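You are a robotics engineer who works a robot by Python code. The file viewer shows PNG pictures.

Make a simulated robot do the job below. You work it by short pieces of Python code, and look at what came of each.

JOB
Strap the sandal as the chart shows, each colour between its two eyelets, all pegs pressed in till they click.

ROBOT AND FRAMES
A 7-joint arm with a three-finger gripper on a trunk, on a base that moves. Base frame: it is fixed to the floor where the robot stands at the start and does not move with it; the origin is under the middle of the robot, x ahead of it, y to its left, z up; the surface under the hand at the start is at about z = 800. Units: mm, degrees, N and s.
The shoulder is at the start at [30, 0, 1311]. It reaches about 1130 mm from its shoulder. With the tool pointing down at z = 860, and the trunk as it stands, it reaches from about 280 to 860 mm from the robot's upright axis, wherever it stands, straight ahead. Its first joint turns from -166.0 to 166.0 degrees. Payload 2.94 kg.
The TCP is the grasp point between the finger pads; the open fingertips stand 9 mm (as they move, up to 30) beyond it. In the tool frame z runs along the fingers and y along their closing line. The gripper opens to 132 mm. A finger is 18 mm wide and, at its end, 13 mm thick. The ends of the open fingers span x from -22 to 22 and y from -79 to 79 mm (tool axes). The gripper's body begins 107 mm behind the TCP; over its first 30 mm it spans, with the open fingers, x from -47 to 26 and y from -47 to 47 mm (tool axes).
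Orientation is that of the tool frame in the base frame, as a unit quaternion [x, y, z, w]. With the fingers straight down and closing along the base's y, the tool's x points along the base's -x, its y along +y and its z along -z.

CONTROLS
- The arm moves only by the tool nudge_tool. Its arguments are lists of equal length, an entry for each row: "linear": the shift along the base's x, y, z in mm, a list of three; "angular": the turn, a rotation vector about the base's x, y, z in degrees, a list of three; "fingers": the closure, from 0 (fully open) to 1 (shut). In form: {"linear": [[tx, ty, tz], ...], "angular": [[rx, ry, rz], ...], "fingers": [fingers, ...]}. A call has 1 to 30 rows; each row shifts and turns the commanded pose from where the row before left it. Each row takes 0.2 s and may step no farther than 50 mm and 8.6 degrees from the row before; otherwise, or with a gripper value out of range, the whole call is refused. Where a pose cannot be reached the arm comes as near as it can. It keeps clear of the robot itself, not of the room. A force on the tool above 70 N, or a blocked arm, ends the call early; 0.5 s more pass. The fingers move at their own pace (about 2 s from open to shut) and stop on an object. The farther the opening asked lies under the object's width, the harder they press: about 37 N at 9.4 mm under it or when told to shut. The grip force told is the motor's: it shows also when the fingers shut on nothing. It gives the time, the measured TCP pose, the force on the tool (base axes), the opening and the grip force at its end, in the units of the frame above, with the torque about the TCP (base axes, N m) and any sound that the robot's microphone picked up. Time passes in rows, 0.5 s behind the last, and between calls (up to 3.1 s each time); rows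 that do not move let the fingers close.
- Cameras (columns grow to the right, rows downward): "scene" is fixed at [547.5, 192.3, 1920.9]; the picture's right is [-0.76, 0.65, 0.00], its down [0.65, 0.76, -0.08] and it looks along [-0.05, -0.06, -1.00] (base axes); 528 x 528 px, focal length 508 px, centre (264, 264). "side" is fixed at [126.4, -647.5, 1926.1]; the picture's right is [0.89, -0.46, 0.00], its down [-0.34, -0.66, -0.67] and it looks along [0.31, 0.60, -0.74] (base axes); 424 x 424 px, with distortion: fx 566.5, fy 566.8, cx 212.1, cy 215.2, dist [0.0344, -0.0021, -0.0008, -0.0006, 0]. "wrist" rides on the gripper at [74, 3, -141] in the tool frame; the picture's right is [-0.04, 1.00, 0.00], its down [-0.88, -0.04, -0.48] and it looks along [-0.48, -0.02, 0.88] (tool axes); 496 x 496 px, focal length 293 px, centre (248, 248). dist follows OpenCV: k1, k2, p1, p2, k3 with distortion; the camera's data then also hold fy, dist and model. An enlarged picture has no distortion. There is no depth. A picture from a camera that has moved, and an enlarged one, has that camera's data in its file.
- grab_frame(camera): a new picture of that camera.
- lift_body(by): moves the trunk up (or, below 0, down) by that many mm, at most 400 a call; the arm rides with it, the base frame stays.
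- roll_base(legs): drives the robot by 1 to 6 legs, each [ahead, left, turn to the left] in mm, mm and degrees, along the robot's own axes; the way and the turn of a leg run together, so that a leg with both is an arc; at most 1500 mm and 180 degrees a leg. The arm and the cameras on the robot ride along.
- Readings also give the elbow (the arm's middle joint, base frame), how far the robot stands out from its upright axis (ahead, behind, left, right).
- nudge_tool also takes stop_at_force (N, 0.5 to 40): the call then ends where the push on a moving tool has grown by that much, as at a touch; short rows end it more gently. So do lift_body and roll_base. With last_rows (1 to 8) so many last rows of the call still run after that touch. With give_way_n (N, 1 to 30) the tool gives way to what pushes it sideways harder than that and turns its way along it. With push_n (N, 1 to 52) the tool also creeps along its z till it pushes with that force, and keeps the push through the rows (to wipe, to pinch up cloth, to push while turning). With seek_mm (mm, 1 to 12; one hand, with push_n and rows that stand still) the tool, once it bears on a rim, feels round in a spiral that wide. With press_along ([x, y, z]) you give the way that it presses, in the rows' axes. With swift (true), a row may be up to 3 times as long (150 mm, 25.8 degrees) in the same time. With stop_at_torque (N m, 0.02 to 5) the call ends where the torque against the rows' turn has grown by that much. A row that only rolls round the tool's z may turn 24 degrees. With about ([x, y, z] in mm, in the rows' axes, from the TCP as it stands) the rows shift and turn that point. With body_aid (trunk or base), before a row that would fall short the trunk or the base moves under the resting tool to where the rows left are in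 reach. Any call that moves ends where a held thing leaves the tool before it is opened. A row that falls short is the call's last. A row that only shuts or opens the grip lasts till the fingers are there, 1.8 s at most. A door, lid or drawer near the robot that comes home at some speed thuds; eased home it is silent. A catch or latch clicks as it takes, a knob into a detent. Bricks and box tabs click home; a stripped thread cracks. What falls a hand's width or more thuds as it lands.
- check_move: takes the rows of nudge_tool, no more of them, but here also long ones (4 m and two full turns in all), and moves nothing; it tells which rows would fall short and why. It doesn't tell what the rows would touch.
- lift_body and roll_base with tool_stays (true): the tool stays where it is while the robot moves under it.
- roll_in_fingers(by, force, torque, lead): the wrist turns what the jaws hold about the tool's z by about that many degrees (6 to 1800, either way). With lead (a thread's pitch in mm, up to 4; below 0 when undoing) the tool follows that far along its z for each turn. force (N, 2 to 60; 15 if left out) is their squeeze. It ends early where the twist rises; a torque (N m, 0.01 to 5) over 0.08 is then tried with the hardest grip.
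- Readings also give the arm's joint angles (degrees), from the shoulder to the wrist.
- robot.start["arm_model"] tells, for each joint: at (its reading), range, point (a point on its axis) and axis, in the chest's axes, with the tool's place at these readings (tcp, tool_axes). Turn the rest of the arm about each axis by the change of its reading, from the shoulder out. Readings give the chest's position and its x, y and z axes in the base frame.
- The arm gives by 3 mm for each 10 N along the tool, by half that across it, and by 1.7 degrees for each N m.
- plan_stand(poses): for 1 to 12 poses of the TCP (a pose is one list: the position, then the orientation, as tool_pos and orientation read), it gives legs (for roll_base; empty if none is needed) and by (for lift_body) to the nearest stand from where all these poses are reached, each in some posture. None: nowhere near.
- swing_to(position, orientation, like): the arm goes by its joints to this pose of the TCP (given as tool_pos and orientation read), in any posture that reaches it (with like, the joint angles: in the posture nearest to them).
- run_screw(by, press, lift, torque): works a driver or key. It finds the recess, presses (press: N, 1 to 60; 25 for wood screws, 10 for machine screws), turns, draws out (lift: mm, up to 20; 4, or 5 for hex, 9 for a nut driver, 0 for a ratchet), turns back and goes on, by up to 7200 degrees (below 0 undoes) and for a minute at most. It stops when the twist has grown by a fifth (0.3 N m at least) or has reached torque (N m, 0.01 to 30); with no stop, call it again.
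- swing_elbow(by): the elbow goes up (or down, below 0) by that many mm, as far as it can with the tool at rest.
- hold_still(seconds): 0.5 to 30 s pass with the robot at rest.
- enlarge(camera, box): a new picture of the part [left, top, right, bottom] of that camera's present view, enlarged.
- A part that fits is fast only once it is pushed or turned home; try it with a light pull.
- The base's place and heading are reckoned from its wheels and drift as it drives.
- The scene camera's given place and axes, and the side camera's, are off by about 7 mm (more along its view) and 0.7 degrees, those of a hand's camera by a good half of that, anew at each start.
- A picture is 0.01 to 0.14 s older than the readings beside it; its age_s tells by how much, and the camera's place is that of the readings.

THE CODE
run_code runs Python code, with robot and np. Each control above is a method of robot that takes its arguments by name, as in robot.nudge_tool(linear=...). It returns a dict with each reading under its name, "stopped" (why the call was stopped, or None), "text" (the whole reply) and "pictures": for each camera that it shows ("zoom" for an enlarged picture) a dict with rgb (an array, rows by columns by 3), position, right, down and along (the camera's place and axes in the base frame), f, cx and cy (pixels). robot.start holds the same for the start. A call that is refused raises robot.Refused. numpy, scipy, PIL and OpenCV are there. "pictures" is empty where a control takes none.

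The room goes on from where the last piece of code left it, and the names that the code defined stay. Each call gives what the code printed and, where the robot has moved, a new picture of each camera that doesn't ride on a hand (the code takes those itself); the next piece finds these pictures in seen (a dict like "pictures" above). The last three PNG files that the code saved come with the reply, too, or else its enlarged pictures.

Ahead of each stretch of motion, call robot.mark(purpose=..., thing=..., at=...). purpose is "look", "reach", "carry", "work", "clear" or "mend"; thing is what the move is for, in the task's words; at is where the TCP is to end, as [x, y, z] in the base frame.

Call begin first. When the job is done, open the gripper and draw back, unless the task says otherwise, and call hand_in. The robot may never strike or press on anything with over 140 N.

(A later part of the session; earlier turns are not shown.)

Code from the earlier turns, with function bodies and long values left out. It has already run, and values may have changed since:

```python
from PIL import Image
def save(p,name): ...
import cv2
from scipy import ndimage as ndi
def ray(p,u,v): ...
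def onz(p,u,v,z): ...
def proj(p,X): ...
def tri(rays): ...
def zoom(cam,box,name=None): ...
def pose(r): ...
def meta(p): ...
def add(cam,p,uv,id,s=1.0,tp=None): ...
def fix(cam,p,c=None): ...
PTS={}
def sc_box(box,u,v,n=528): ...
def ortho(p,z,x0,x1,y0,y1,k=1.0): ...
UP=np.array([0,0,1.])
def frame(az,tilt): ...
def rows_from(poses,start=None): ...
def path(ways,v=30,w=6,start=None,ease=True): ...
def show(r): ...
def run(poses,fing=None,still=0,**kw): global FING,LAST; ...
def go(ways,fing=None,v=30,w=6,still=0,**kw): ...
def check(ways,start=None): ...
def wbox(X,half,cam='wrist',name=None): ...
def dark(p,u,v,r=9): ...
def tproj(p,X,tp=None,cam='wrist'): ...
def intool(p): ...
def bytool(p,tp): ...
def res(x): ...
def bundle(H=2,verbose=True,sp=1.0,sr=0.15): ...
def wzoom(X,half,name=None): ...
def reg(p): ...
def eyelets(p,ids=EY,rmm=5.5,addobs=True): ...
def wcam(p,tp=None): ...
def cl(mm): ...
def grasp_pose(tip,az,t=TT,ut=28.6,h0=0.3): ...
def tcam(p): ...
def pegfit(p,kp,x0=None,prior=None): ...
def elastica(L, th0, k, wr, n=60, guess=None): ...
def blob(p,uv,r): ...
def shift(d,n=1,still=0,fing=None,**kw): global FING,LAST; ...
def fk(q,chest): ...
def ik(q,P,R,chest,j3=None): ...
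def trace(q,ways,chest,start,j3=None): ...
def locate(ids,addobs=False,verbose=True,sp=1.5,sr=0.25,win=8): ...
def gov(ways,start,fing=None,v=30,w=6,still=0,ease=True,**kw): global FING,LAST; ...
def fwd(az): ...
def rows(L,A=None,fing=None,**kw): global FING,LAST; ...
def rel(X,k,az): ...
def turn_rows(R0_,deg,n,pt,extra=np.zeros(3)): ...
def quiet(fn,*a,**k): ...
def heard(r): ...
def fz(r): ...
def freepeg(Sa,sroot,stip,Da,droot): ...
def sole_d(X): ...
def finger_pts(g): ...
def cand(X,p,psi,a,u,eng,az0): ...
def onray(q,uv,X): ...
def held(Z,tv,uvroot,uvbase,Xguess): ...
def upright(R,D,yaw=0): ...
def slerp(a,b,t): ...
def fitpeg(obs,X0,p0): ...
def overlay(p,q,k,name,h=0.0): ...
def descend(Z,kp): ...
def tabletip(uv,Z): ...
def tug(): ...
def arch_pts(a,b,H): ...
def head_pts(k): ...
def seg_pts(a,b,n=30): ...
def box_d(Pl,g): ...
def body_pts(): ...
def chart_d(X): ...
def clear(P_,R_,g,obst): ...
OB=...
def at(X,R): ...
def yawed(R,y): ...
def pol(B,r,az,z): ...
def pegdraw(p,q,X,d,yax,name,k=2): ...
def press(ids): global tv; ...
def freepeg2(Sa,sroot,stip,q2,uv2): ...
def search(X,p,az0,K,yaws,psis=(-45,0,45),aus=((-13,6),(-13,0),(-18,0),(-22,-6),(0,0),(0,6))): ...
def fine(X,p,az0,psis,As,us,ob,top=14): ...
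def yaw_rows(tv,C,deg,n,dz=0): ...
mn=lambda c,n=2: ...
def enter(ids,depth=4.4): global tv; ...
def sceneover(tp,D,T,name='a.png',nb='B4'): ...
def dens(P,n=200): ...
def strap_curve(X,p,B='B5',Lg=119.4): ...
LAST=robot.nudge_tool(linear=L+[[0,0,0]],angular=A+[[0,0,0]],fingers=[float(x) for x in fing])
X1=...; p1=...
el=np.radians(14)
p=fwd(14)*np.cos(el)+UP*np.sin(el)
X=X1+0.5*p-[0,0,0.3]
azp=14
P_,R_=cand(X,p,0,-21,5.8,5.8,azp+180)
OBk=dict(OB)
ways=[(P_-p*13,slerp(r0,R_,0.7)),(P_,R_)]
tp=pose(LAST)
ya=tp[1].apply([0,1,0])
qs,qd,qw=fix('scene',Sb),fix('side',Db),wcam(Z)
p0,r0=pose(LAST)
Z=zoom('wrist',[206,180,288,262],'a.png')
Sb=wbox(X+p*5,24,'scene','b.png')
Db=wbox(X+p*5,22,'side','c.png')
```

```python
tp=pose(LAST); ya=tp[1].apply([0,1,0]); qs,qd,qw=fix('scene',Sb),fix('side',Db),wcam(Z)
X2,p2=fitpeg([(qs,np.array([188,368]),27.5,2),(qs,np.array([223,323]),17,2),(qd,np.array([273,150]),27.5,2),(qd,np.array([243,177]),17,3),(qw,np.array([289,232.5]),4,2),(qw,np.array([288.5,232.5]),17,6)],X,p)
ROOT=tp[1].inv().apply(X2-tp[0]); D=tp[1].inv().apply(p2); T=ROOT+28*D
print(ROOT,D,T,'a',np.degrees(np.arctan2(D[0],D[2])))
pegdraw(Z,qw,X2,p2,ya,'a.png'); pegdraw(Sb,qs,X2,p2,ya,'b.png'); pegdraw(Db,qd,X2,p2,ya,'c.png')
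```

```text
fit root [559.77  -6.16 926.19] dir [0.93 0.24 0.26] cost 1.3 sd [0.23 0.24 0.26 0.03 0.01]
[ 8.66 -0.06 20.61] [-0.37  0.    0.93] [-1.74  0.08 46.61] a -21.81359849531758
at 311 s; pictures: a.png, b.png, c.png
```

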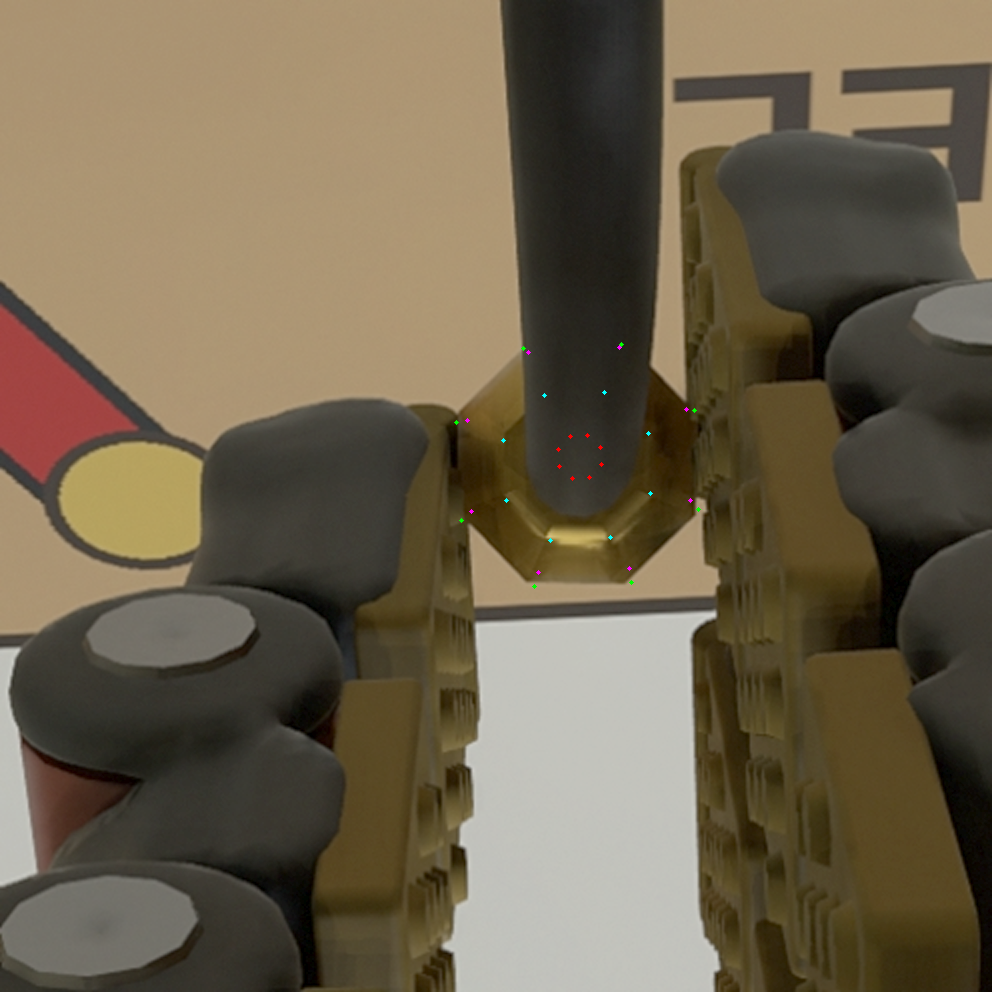

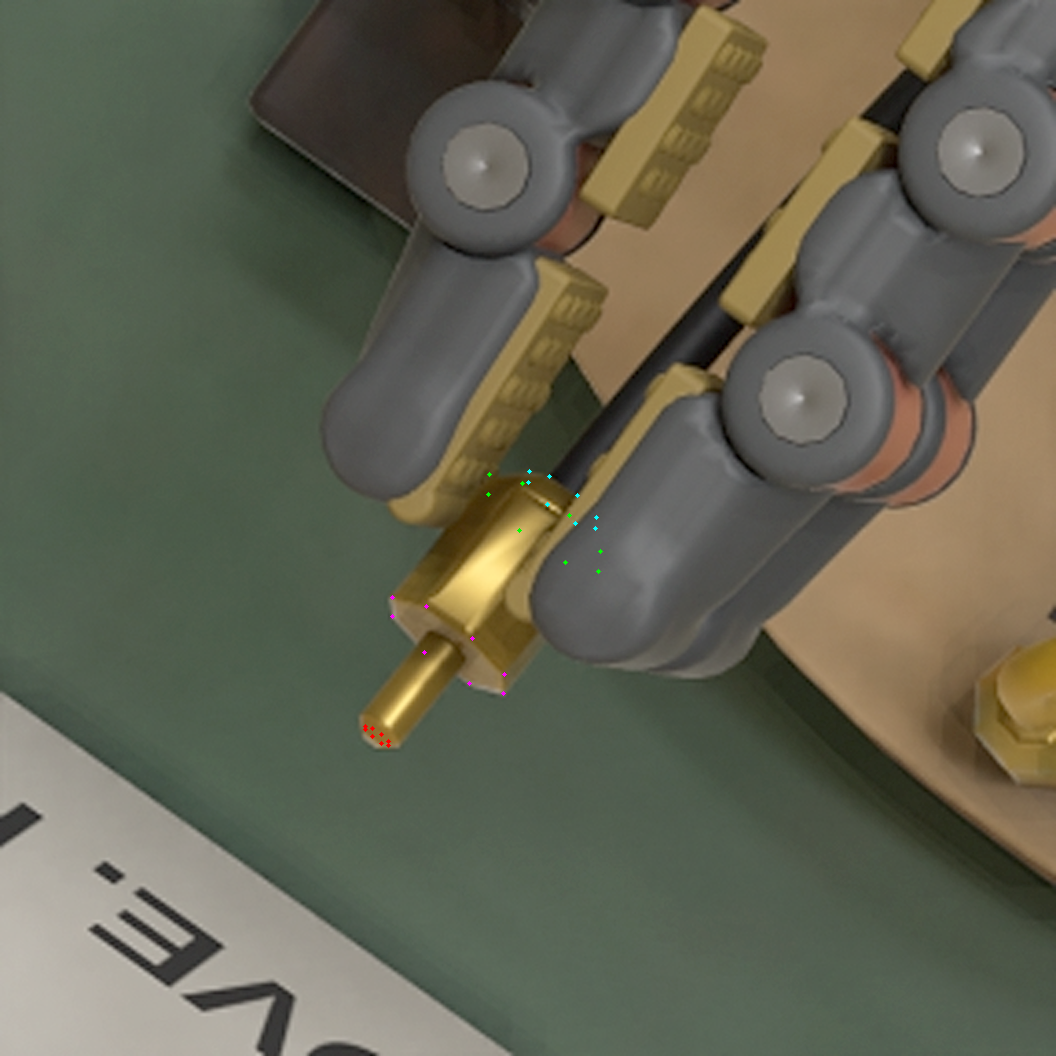

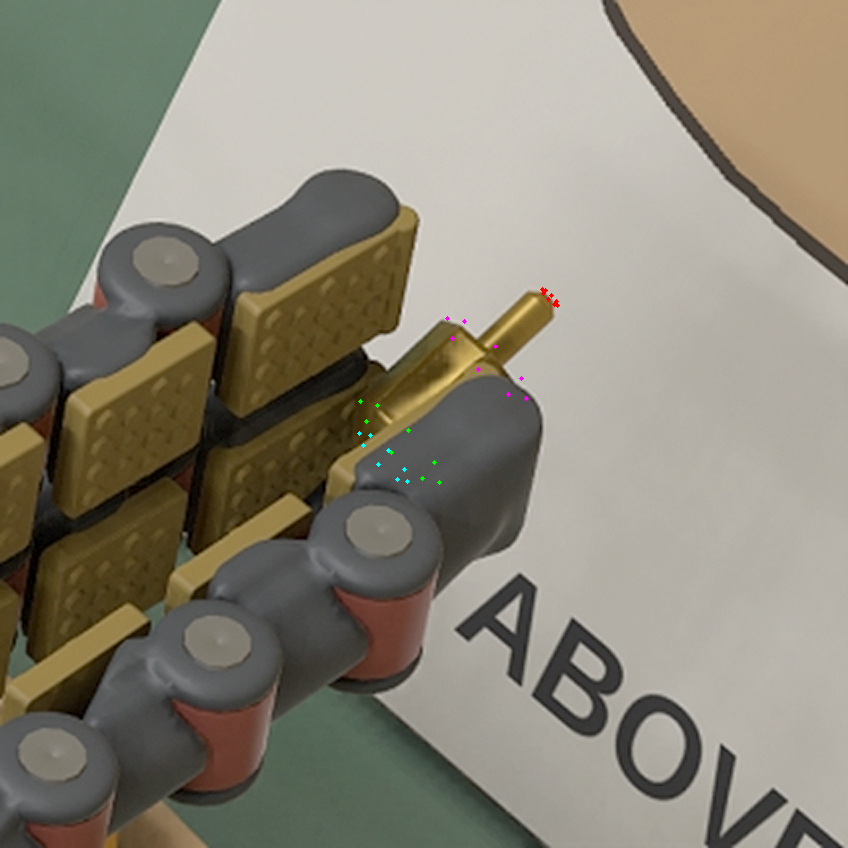

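```python
K='A5'; ids=['A5']
p0,r0=pose(LAST)
Ri=upright(r0,D,-12); x=Ri.apply([1,0,0]); print('az',np.degrees(np.arctan2(x[1],x[0])))
B0=PTS['B5']+[0,0,17]; e_=PTS['A5']-PTS['B5']; e_[2]=0; e_/=np.linalg.norm(e_)
def atroot(Xr,R): return (Xr-R.apply(ROOT),R)
ways=[atroot(B0+80*e_+61*UP,slerp(r0,Ri,1/3)),atroot(B0+75*e_+41*UP,slerp(r0,Ri,2/3)),atroot(PTS[K]+(28+13)*UP+2*e_,slerp(r0,Ri,0.96)),atroot(PTS[K]+(28+7)*UP,Ri)]
for Pq,Rq in path(ways,10,4.5):
    rt=Pq+Rq.apply(ROOT); print(np.round(Pq),'chord',round(np.linalg.norm(rt-B0)),'tip',np.round(Pq+Rq.apply(T)-PTS[K]),mn(clear(Pq,Rq,12,OB),3))
Pe=PTS[K]-11*UP-Ri.apply(T); print(clear(Pe,Ri,12,OB),clear(Pe,Ri,18,OB))
check(ways+[(Pe,Ri)])
```

```text
az -177.22575412874468
[541. -11. 937.] chord 112 tip [ 44.  11. 100.] [('yellow', 28.5), ('blue', 32.1), ('yellowheads', 63.4)]
[542. -11. 936.] chord 111 tip [44. 11. 98.] [('yellow', 28.1), ('blue', 32.8), ('yellowheads', 62.6)]
[543. -10. 936.] chord 110 tip [44. 11. 95.] [('yellow', 27.6), ('blue', 33.5), ('yellowheads', 61.2)]
[543. -10. 935.] chord 109 tip [45. 11. 92.] [('yellow', 27.0), ('blue', 34.2), ('yellowheads', 59.6)]
[544. -10. 934.] chord 108 tip [45. 11. 89.] [('yellow', 26.3), ('blue', 34.9), ('yellowheads', 57.8)]
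[545. -10. 934.] chord 107 tip [45. 10. 86.] [('yellow', 25.6), ('blue', 35.6), ('yellowheads', 55.8)]
[546. -10. 933.] chord 106 tip [45. 10. 83.] [('yellow', 25.0), ('blue', 36.1), ('yellowheads', 53.9)]
[547.  -9. 932.] chord 104 tip [44. 10. 79.] [('yellow', 24.3), ('blue', 36.7), ('yellowheads', 51.9)]
[548.  -9. 931.] chord 103 tip [44. 10. 75.] [('yellow', 23.7), ('blue', 37.1), ('yellowheads', 50.0)]
[549.  -9. 930.] chord 102 tip [43. 10. 72.] [('yellow', 23.2), ('blue', 37.3), ('yellowheads', 48.2)]
[550.  -9. 929.] chord 100 tip [42.  9. 68.] [('yellow', 22.7), ('blue', 37.5), ('yellowheads', 46.4)]
[551.  -9. 927.] chord 98 tip [41.  9. 63.] [('yellow', 21.5), ('blue', 36.9), ('yellowheads', 43.6)]
[552.  -8. 925.] chord 96 tip [39.  8. 59.] [('yellow', 20.0), ('blue', 36.4), ('yellowheads', 41.0)]
[553.  -8. 923.] chord 94 tip [38.  8. 54.] [('yellow', 18.2), ('blue', 35.9), ('yellowheads', 38.6)]
[554.  -8. 920.] chord 92 tip [36.  8. 50.] [('yellow', 16.8), ('blue', 35.4), ('yellowheads', 36.4)]
[555.  -8. 918.] chord 90 tip [34.  7. 46.] [('yellow', 15.7), ('yellowheads', 34.4), ('blue', 34.9)]
[556.  -8. 916.] chord 89 tip [32.  7. 42.] [('yellow', 14.8), ('yellowheads', 32.7), ('blue', 34.5)]
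[557.  -8. 914.] chord 87 tip [30.  6. 39.] [('yellow', 14.1), ('yellowheads', 31.2), ('blue', 34.2)]
[558.  -8. 912.] chord 86 tip [27.  6. 35.] [('yellow', 13.6), ('yellowheads', 30.0), ('blue', 34.1)]
[558.  -8. 909.] chord 83 tip [24.  5. 32.] [('yellow', 13.2), ('yellowheads', 28.3), ('blue', 33.5)]
[558.  -8. 906.] chord 81 tip [21.  4. 28.] [('yellow', 13.1), ('yellowheads', 27.0), ('blue', 33.0)]
[558.  -8. 903.] chord 79 tip [18.  4. 25.] [('yellow', 12.9), ('yellowheads', 25.6), ('blue', 32.6)]
[558.  -8. 900.] chord 77 tip [16.  3. 22.] [('yellow', 12.8), ('yellowheads', 24.2), ('blue', 32.3)]
[559.  -8. 898.] chord 75 tip [13.  3. 20.] [('yellow', 12.6), ('yellowheads', 22.7), ('blue', 32.2)]
[559.  -8. 895.] chord 73 tip [10.  2. 18.] [('yellow', 12.4), ('yellowheads', 21.2), ('blue', 32.1)]
[559.  -9. 893.] chord 72 tip [ 8.  2. 16.] [('yellow', 11.9), ('yellowheads', 19.7), ('sole', 32.1)]
[559.  -9. 891.] chord 71 tip [ 6.  1. 14.] [('yellow', 11.4), ('yellowheads', 18.4), ('sole', 29.6)]
[559.  -9. 889.] chord 70 tip [ 4.  1. 13.] [('yellow', 11.1), ('yellowheads', 17.1), ('sole', 27.4)]
[559.  -9. 886.] chord 67 tip [ 2.  0. 10.] [('yellow', 9.9), ('yellowheads', 14.5), ('sole', 23.0)]
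[558.  -9. 882.] chord 66 tip [0. 0. 7.] [('yellow', 9.4), ('yellowheads', 12.5), ('sole', 19.3)]
{'sole': 3.2, 'table': 28.8, 'chart': 32.9, 'red': 94.9, 'redheads': 90.8, 'white': 74.5, 'whiteheads': 72.7, 'blue': 35.7, 'blueheads': 37.5, 'yellow': 6.6, 'yellowheads': 7.9} {'sole': 3.2, 'table': 28.8, 'chart': 32.9, 'red': 92.8, 'redheads': 88.7, 'white': 71.6, 'whiteheads': 69.9, 'blue': 33.0, 'blueheads': 34.8, 'yellow': 3.6, 'yellowheads': 4.9}
every row is in reach
at 311 s; pictures: scene, side
```

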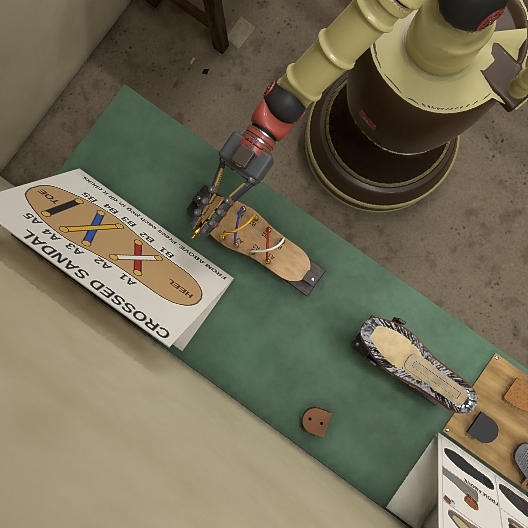

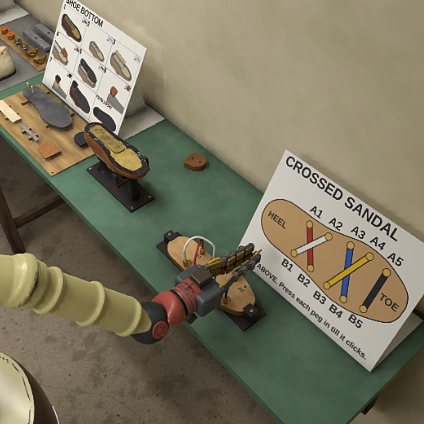

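```python
robot.mark(purpose='carry',thing='second black peg to eyelet A5',at=[float(v) for v in ways[-1][0]])
ways=[atroot(B0+80*e_+61*UP,slerp(r0,Ri,1/3)),atroot(B0+77*e_+42*UP,slerp(r0,Ri,2/3)),atroot(PTS[K]+(28+13)*UP+12*e_,Ri)]
print(mn(clear(*ways[-1],12,OB),4),clear(*ways[-1],12,OB)['chart'])
PP=path(ways,10,4.6); print(len(PP))
run(PP,still=1)
W=robot.grab_frame(camera='wrist')['pictures']['wrist']; save(W,'b.png')
Z=zoom('wrist',[206,170,288,252],'a.png')
Db=wbox(PTS[K]+[3,0,12],22,'side','c.png')
```

```text
[('yellow', 11.1), ('yellowheads', 18.9), ('sole', 29.4), ('chart', 34.6)] 34.6
29
{'t': 317.4, 'stopped': None, 'tool_pos': [571.6, -6.4, 889.4], 'wrist_force': [-1.7, -0.5, -0.6], 'moment': [0.01, 0.0, -0.02], 'opening': 12.3, 'gripper_force': 37.5, 'joint angles': [-0.2, 56.5, -10.2, 62.1, -1.5, 93.3, -2.8]}
   >> ["joints allow a turn about the tool's z of: [170.0, -170.0]"]
at 317 s; pictures: scene, side, b.png, a.png, c.png
```

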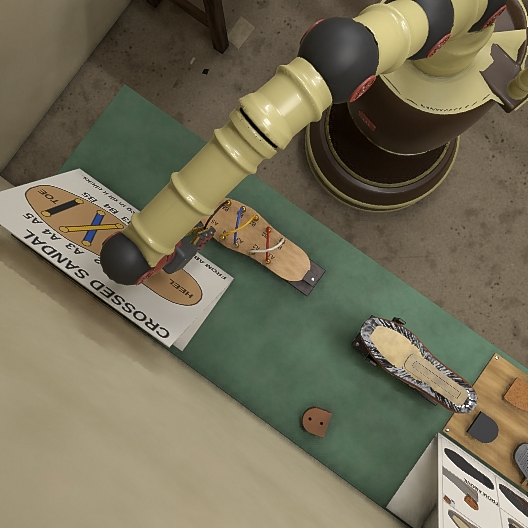

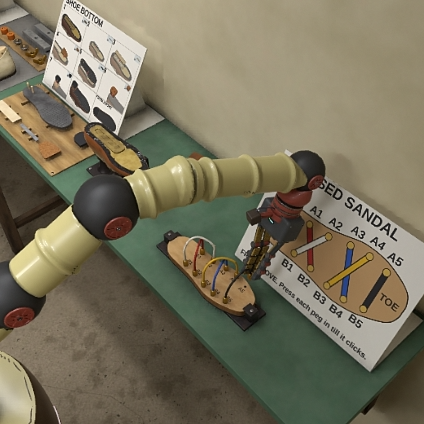

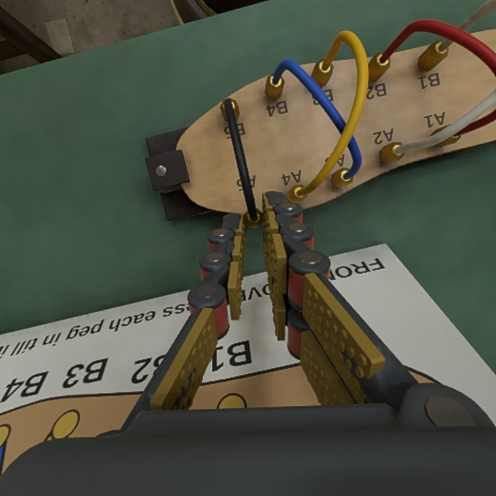

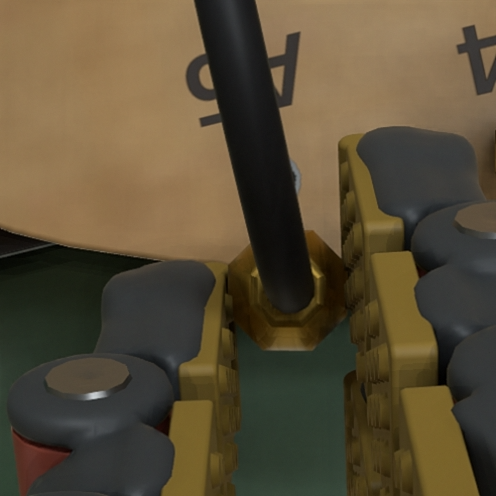

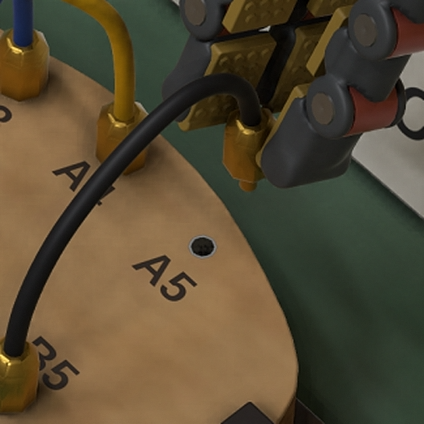

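```python
tp=pose(LAST); qd=fix('side',Db); qw=wcam(Z,tp)
print('eyelet pred wrist',proj(qw,PTS[K]),'side',proj(qd,PTS[K]), 'tip rel',tp[0]+tp[1].apply(T)-PTS[K])
# plane map of the label from the side picture, anchored at the eyelet
Dref=wbox(PTS[K]+[-6,0,0],17,'side'); qr=fix('side',Dref)
b=blob(Dref,proj(qr,PTS[K]),45); E=onz(qr,*b[1],PTS[K][2]); print('eyelet seen',E-PTS[K],b[2])
gx,gy=np.meshgrid(np.arange(-24,6,0.1),np.arange(-16,12,0.1),indexing='ij')
G=np.stack([gx,gy,0*gx],-1).reshape(-1,3)
def planemap(pic,q,org):
    uv=proj(q,G+org)-0.5; im=pic['rgb'].astype(np.float32)
    return np.stack([ndi.map_coordinates(im[...,c],[uv[:,1],uv[:,0]],order=1,cval=0) for c in range(3)],-1).reshape(gx.shape+(3,))
REF=planemap(Dref,qr,E); Wm=planemap(Z,qw,PTS[K])
Image.fromarray(cv2.resize(np.hstack([REF,Wm,(REF+Wm)/2]).astype(np.uint8),None,fx=1.3,fy=1.3)).save('a.png')
pegdraw(Db,qd,tp[0]+tp[1].apply(ROOT),tp[1].apply(D),tp[1].apply([0,1,0]),'b.png')
```

```text
eyelet pred wrist [269.25 179.16] side [203.46 247.65] tip rel [13.2   2.7  14.18]
eyelet seen [-0.01  0.12 -0.  ] 797
at 317 s; pictures: a.png, b.png
```

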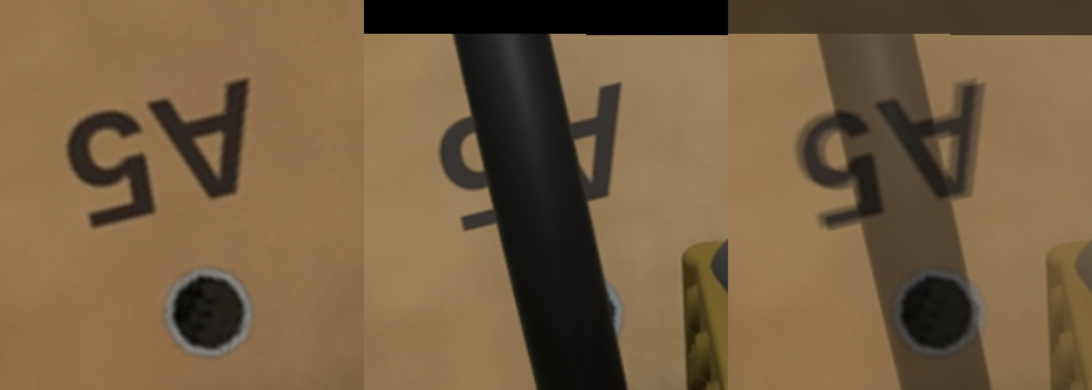

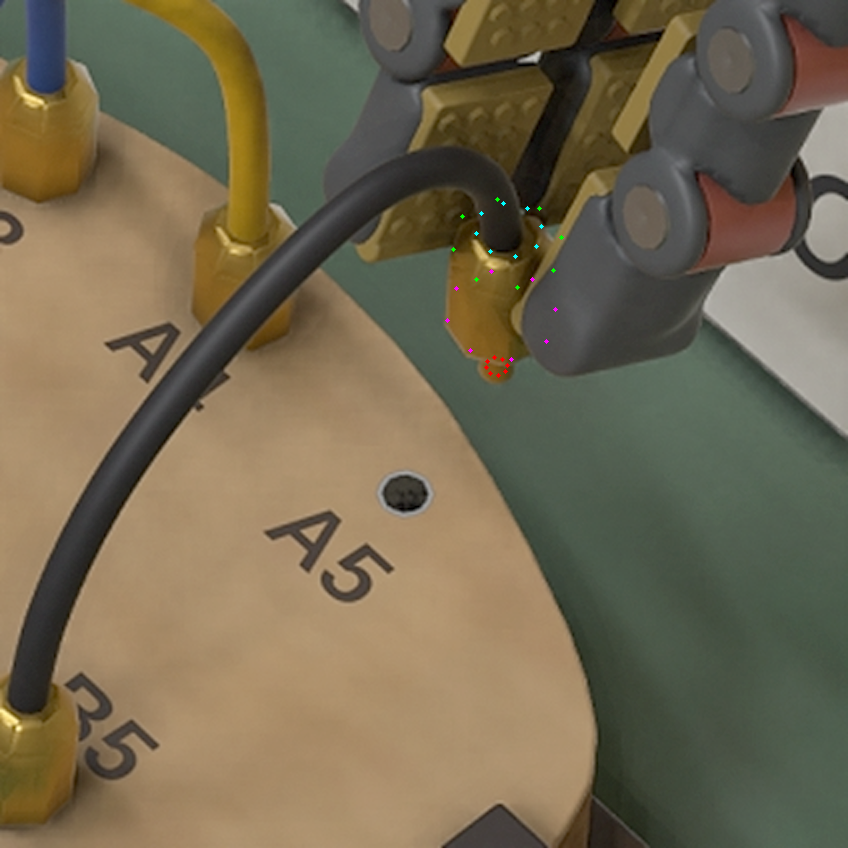

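```python
def ink(M):
    g=M.mean(2); bg=np.percentile(g[g>0],75); return np.clip((bg-g)/bg-0.2,0,0.35)
RI=ink(REF); RI[gx>-4.5]=0
def labelfix(name=None):
    tp=pose(LAST); Z=wzoom(PTS[K]+[-9,0,0],41); Wm=planemap(Z,wcam(Z,tp),PTS[K]); WI=ink(Wm)
    bad=ndi.binary_dilation(ndi.binary_opening(WI>0.15,np.ones((23,23))),iterations=5)|(Wm[...,2]<0.25*Wm[...,0])
    ok=(~bad)&(gx<-5)&(gx>-20)&(gy>-13)&(gy<6); best=[]
    for i in range(-25,26):
        for j in range(-25,26):
            best.append((((np.roll(RI,(i,j),(0,1))-WI)[ok]**2).mean(),i,j))
    c,i,j=min(best); d=np.array([-i*0.1,-j*0.1,0]); print('seen - read',d,'cost',round(c,4),'of',round(np.median([b[0] for b in best]),4))
    if name: Image.fromarray(cv2.resize(np.hstack([Wm*np.where(ok,1,0.6)[...,None],(np.roll(REF,(i,j),(0,1))+Wm)/2]).astype(np.uint8),None,fx=1.5,fy=1.5)).save(name)
    return tp[0]+d,tp[1]
tv=labelfix(); print('tip rel',tv[0]+tv[1].apply(T)-PTS[K])
Rn=upright(tv[1],D,0); print('tilt off',np.degrees((Rn*tv[1].inv()).as_rotvec()))
gov([(PTS[K]+[2.5,0.5,8]-Rn.apply(T),Rn),(PTS[K]+[0,0,3]-Rn.apply(T),Rn)],tv,v=4,still=1)
tv=labelfix('a.png'); print('tip rel',tv[0]+tv[1].apply(T)-PTS[K])
Db=wbox(PTS[K]+[0,0,10],17,'side'); pegdraw(Db,fix('side',Db),tv[0]+tv[1].apply(ROOT),tv[1].apply(D),tv[1].apply([0,1,0]),'b.png')
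```

```text
seen - read [-0.3 -0.6  0. ] cost 0.0002 of 0.0251
tip rel [12.9   2.1  14.18]
tilt off [ 0.1  -0.23  0.  ]
{'t': 319.0, 'stopped': None, 'tool_pos': [558.3, -9.2, 878.5], 'wrist_force': [-0.6, 1.5, 0.4], 'moment': [0.02, 0.02, 0.0], 'opening': 12.3, 'gripper_force': 37.4, 'joint angles': [-0.1, 54.4, -9.1, 65.9, -1.5, 90.4, -2.8]}
   >> ["joints allow a turn about the tool's z of: [170.0, -170.0]"]
seen - read [0.5 1.3 0. ] cost 0.0025 of 0.0289
tip rel [0.4  1.2  3.28]
at 319 s; pictures: scene, side, a.png, b.png
```

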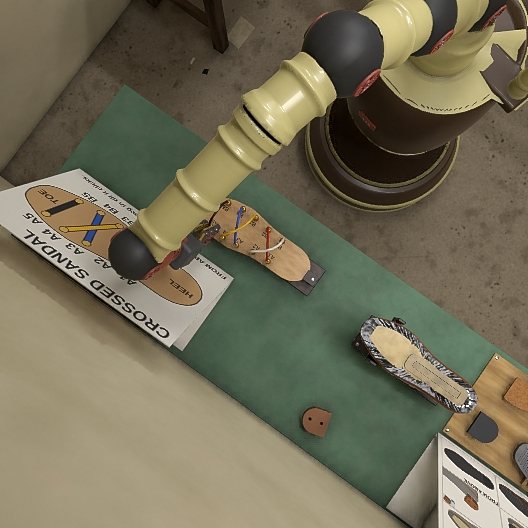

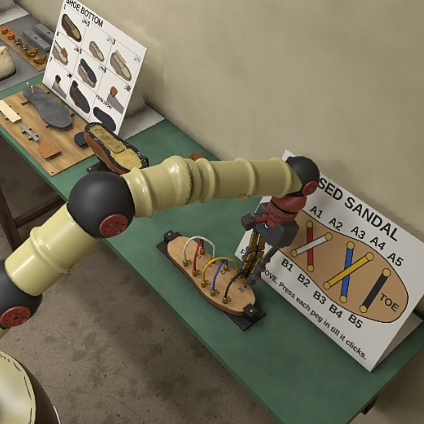

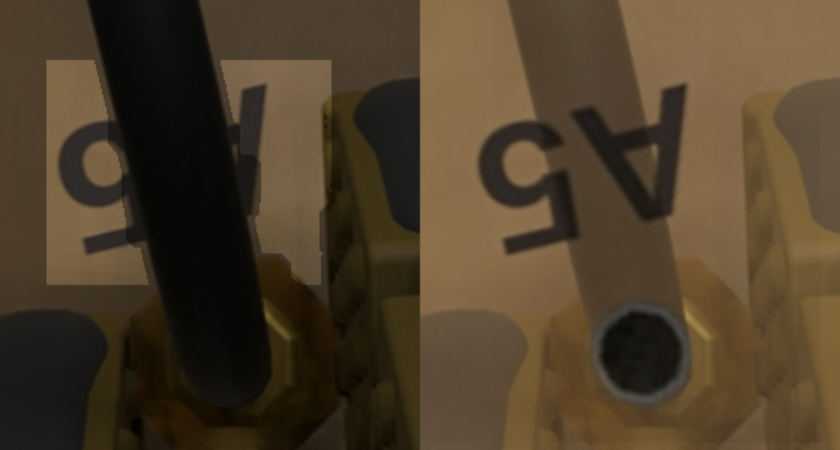

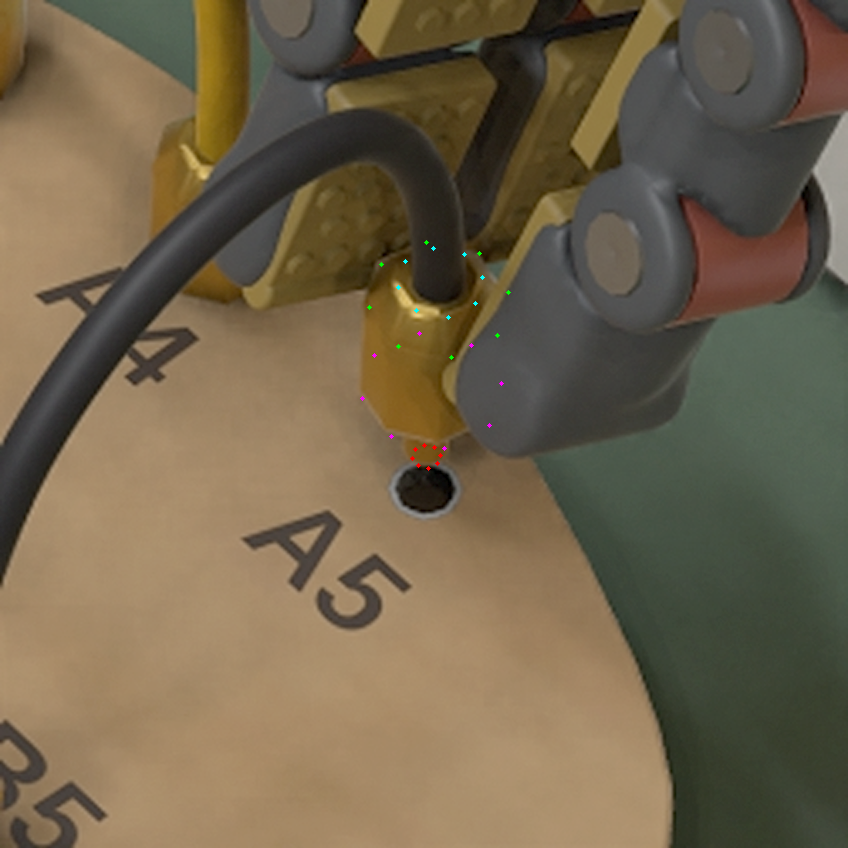

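```python
robot.mark(purpose='work',thing='black peg into eyelet A5',at=[558,-10,870])
rows([[-0.3,-1.1,-0.7],[0,0,-1.0]]+[[0,0,-1.3]]*5,stop_at_force=6)
tv=labelfix('a.png'); print('tip rel',tv[0]+tv[1].apply(T)-PTS[K])
Db=wbox(PTS[K]+[0,0,10],17,'side'); pegdraw(Db,fix('side',Db),tv[0]+tv[1].apply(ROOT),tv[1].apply(D),tv[1].apply([0,1,0]),'b.png')
```

```text
{'t': 320.7, 'stopped': None, 'tool_pos': [557.4, -9.4, 872.2], 'wrist_force': [1.6, -0.2, 4.3], 'moment': [-0.01, -0.02, 0.04], 'opening': 12.3, 'gripper_force': 37.1, 'joint angles': [0.0, 54.4, -8.7, 66.4, -1.6, 89.5, -2.9]}
   >> ["joints allow a turn about the tool's z of: [170.0, -170.0]"]
seen - read [0.8 0.3 0. ] cost 0.0035 of 0.0293
tip rel [-0.2  -0.11 -3.02]
at 321 s; pictures: scene, side, a.png, b.png
```

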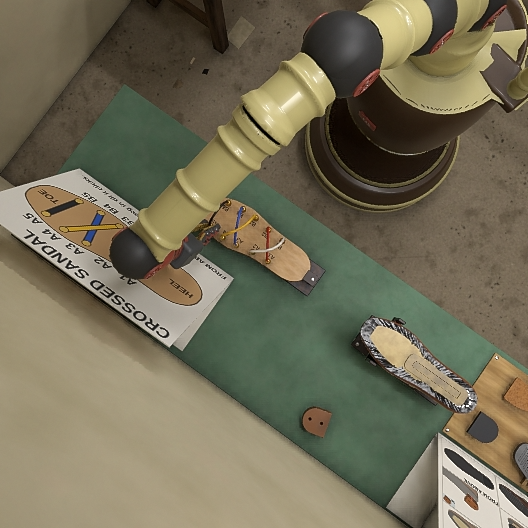

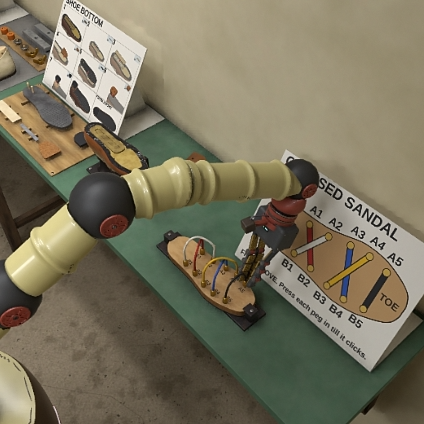

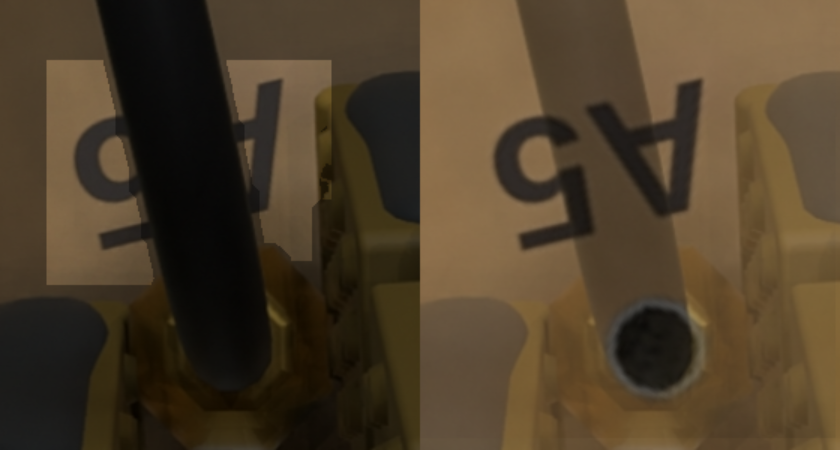

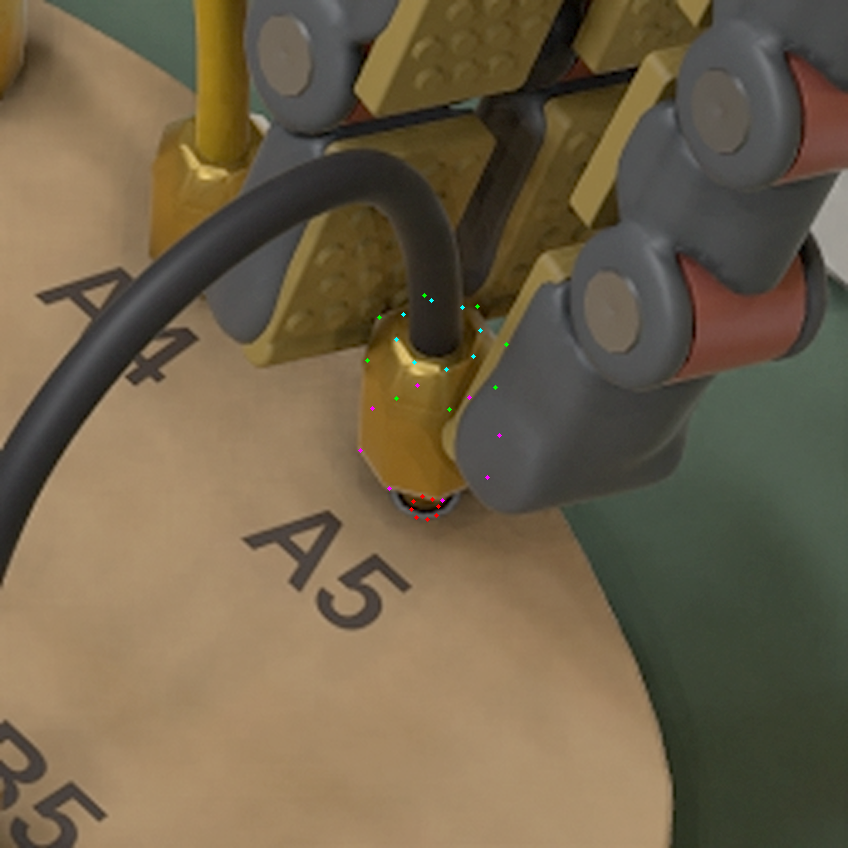

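```python
rows([[0.5,0,-0.3],[0,0,-1.0],[0,0,-1.0]],stop_at_force=6)
tv=labelfix(); print('tip rel',tv[0]+tv[1].apply(T)-PTS[K])
Db=wbox(PTS[K]+[0,0,10],17,'side'); pegdraw(Db,fix('side',Db),tv[0]+tv[1].apply(ROOT),tv[1].apply(D),tv[1].apply([0,1,0]),'b.png')
```

```text
{'t': 321.6, 'stopped': None, 'tool_pos': [558.3, -9.9, 871.0], 'wrist_force': [-0.1, -1.2, 5.3], 'moment': [-0.1, 0.1, 0.03], 'opening': 12.3, 'gripper_force': 36.8, 'joint angles': [-0.1, 54.8, -8.7, 65.9, -1.6, 89.8, -2.8]}
   >> ["joints allow a turn about the tool's z of: [170.0, -170.0]"]
seen - read [0.  0.8 0. ] cost 0.0062 of 0.0315
tip rel [-0.1  -0.11 -4.22]
at 322 s; pictures: scene, side, b.png
```

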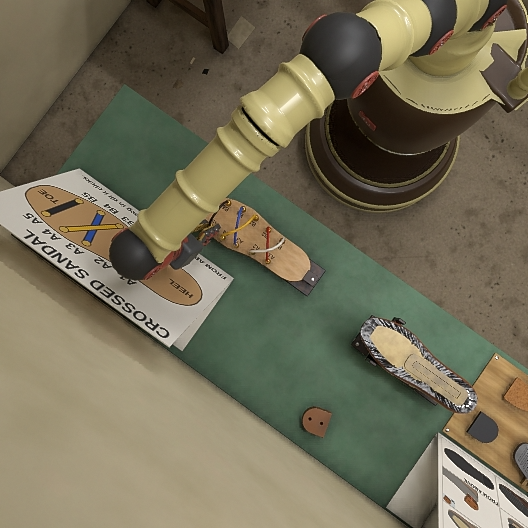

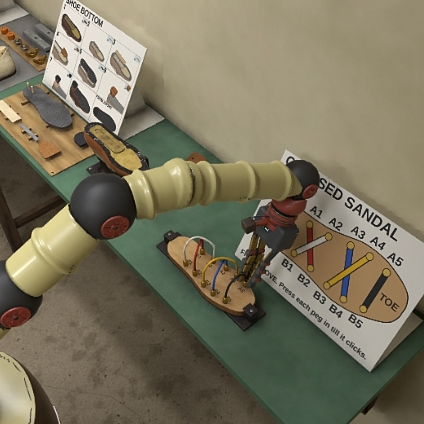

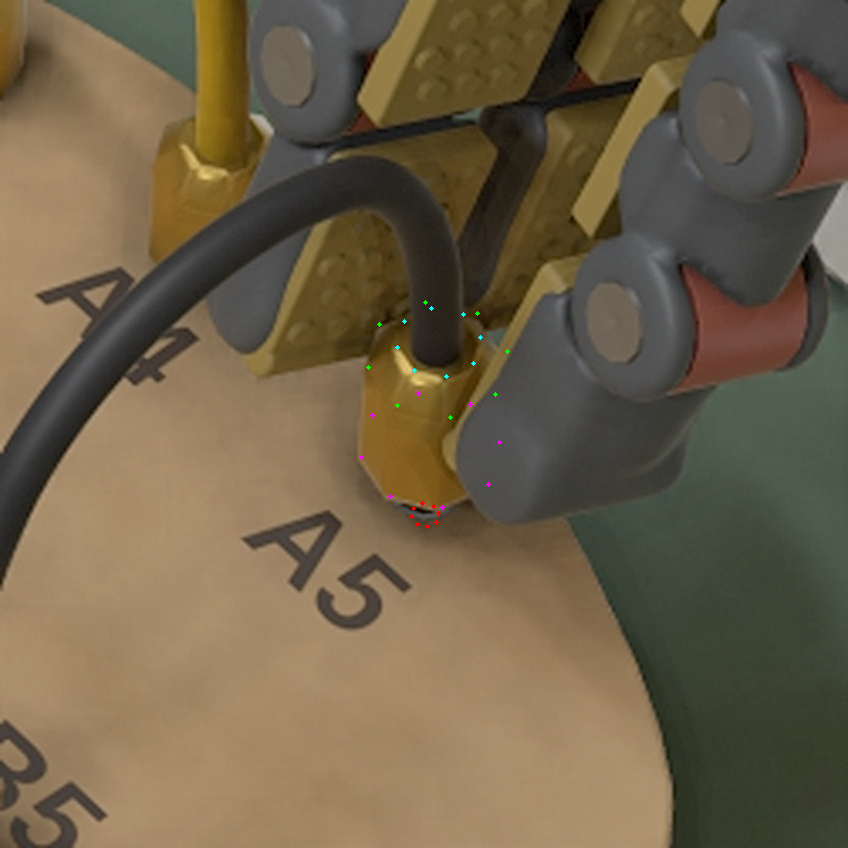

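```python
robot.mark(purpose='work',thing='press black peg home in A5',at=[558.3,-9.9,864.5])
z0=pose(LAST)[0][2]
rows([[0,0,0]]*10,push_n=18,press_along=[0,0,-1])
tp=pose(LAST); print('sank',z0-tp[0][2],'tip rel',tp[0]+tp[1].apply(T)-PTS[K],'gap',sole_d(tp[0]+tp[1].apply(finger_pts(12))).min())
Db=wbox(PTS[K]+[0,0,10],17,'side'); overlay(Db,fix('side',Db),K,'b.png')
```

```text
{'t': 323.8, 'stopped': None, 'tool_pos': [558.6, -9.2, 864.8], 'wrist_force': [-3.8, -0.8, 18.7], 'moment': [-0.05, 0.36, -0.01], 'opening': 12.3, 'gripper_force': 36.7, 'joint angles': [-0.1, 55.6, -8.5, 65.3, -1.6, 89.7, -2.8]}
   >> ['mean force: [-2.01, -0.7, 14.34]', "joints allow a turn about the tool's z of: [170.0, -170.0]", 'heard: snap']
sank 6.2000000000000455 tip rel [  0.03  -0.2  -10.36] gap 3.534388236111767
at 324 s; pictures: scene, side, b.png
```

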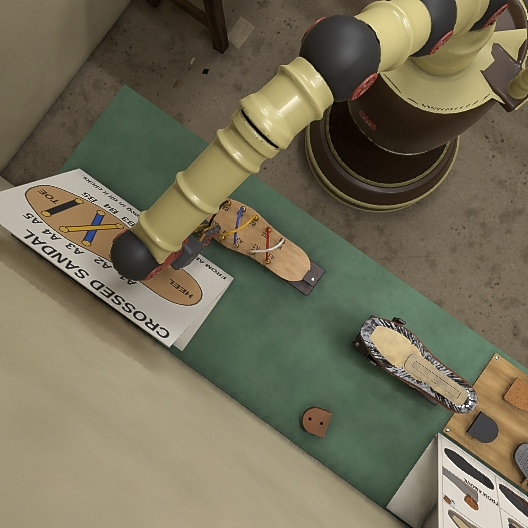

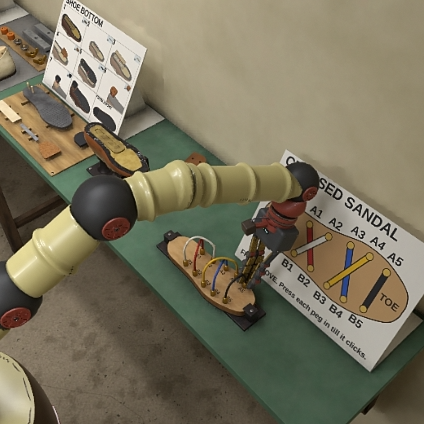

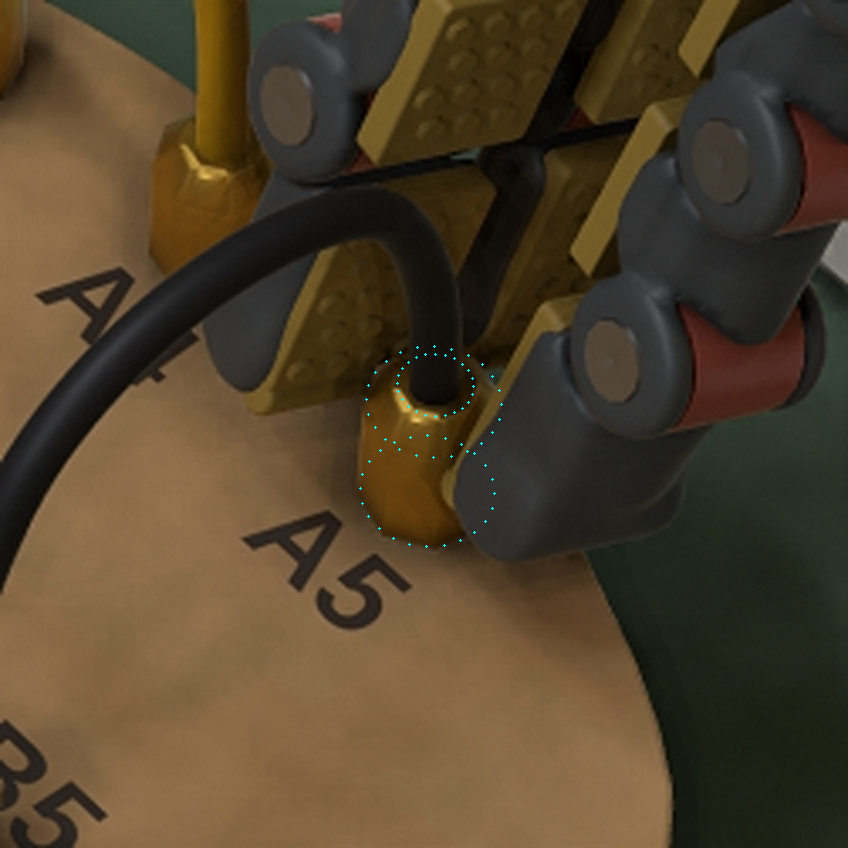

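```python
robot.mark(purpose='work',thing='light pull on black peg in A5',at=[558.6,-9.2,866])
print(tug())
OBk=dict(OB); OBk['blk']=(arch_pts('A5','B5',62),2.5); OBk['blkheads']=(np.r_[head_pts('A5'),head_pts('B5')],6.3)
p0,r0=pose(LAST); zt=r0.apply([0,0,1]); Rend=frame(185,0)
ways=[(p0-zt*38,r0),(p0-zt*38+[0,0,70],slerp(r0,Rend,0.3)),(np.array([510,50,1040.]),slerp(r0,Rend,0.8)),(np.array([400,130,1080.]),Rend)]
for Pq,Rq in path(ways,20,5): print(np.round(Pq),mn(clear(Pq,Rq,19,OBk),3))
check(ways)
```

```text
up 6.8 force [-2.32, -1.61, 4.89] [558.6, -9.2, 864.8] []
up 1.8 force [0.0, -1.71, -0.08] [558.4, -9.2, 864.9] []
up 0.8 force [-1.61, -1.07, 0.02] [558.5, -9.2, 864.9] []
up 0.8 force [-0.3, 2.24, -0.11] [558.4, -9.4, 864.9] []
up 0.8 force [0.52, -0.94, -0.44] [558.3, -9.2, 865.0] []
up 0.7 force [0.81, 1.92, -2.85] [559.1, -10.2, 865.5] []
True
[562. -10. 874.] [('blkheads', 3.6), ('yellow', 5.4), ('blk', 6.0)]
[566. -10. 884.] [('blk', 6.1), ('yellow', 8.4), ('blkheads', 11.6)]
[571.  -9. 895.] [('blk', 6.7), ('yellow', 12.1), ('blkheads', 23.1)]
[573.  -9. 909.] [('blk', 11.4), ('yellow', 16.5), ('blkheads', 36.0)]
[573.  -9. 924.] [('blk', 20.7), ('yellow', 24.3), ('blue', 42.1)]
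[573.  -9. 940.] [('blk', 33.3), ('yellow', 35.2), ('blue', 48.9)]
[573.  -9. 958.] [('blk', 47.9), ('yellow', 48.8), ('blue', 59.5)]
[570.  -7. 974.] [('yellow', 59.9), ('blk', 61.9), ('blue', 69.0)]
[560.   3. 986.] [('yellow', 63.5), ('blk', 68.8), ('blue', 71.7)]
[549.  14. 998.] [('yellow', 69.2), ('blk', 77.5), ('blue', 78.6)]
[ 538.   24. 1010.] [('yellow', 78.2), ('white', 85.2), ('blue', 88.1)]
[ 526.   35. 1022.] [('white', 87.8), ('yellow', 88.5), ('red', 98.1)]
[ 515.   45. 1034.] [('white', 92.9), ('yellow', 99.4), ('red', 102.8)]
[ 502.   56. 1043.] [('white', 96.9), ('yellow', 106.4), ('red', 107.0)]
[ 488.   66. 1048.] [('white', 99.4), ('red', 109.6), ('yellow', 110.8)]
[ 474.   76. 1053.] [('white', 103.3), ('red', 113.4), ('yellow', 116.4)]
[ 460.   86. 1058.] [('white', 107.9), ('red', 118.0), ('yellow', 123.9)]
[ 447.   96. 1063.] [('white', 113.4), ('red', 123.3), ('yellow', 132.7)]
[ 436.  104. 1067.] [('white', 119.8), ('red', 129.9), ('yellow', 141.9)]
[ 425.  112. 1071.] [('white', 126.7), ('red', 137.0), ('yellow', 151.2)]
[ 415.  119. 1074.] [('white', 133.6), ('red', 143.3), ('yellow', 159.9)]
[ 407.  125. 1078.] [('white', 139.5), ('red', 149.2), ('yellow', 167.5)]
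[ 400.  130. 1080.] [('white', 144.4), ('red', 154.5), ('yellow', 173.9)]
every row is in reach
at 329 s; pictures: scene, side
```

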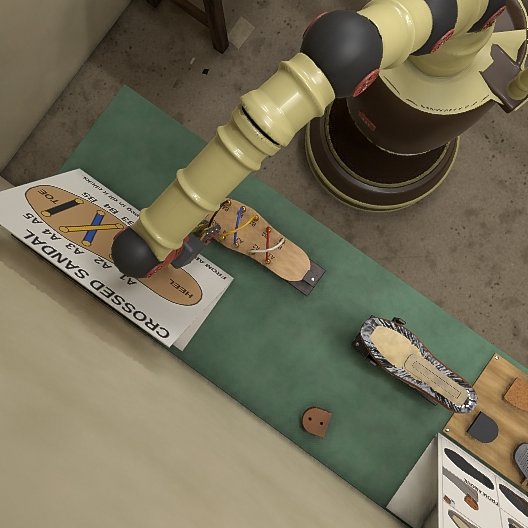

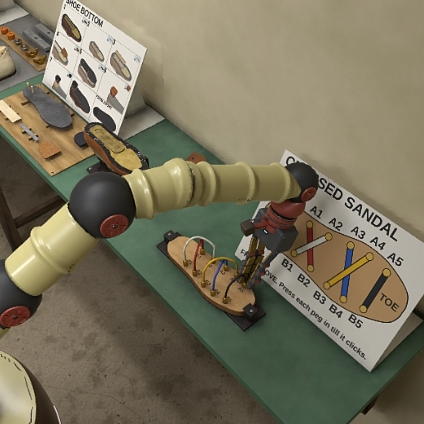

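```python
Db2=wbox(PTS[K]+[0,0,10],17,'side'); overlay(Db2,fix('side',Db2),K,'b.png')
a=cv2.cvtColor(Db['rgb'].astype(np.uint8),cv2.COLOR_RGB2GRAY).astype(np.float32); b=cv2.cvtColor(Db2['rgb'].astype(np.uint8),cv2.COLOR_RGB2GRAY).astype(np.float32)
for nm,(x0,y0,x1,y1) in dict(head=(176,185,222,278),label=(118,250,210,320)).items():
    r=cv2.matchTemplate(b[y0-8:y1+8,x0-8:x1+8],a[y0:y1,x0:x1],cv2.TM_CCOEFF_NORMED); print(nm,np.array(np.unravel_index(r.argmax(),r.shape))-8,r.max())
q=fix('side',Db2); print('px per mm up',proj(q,PTS[K]+UP)-proj(q,PTS[K]))
```

```text
head [ 0 -1] 0.9866432
label [0 0] 0.99730724
px per mm up [ 0.24 -3.09]
at 329 s; pictures: b.png
```

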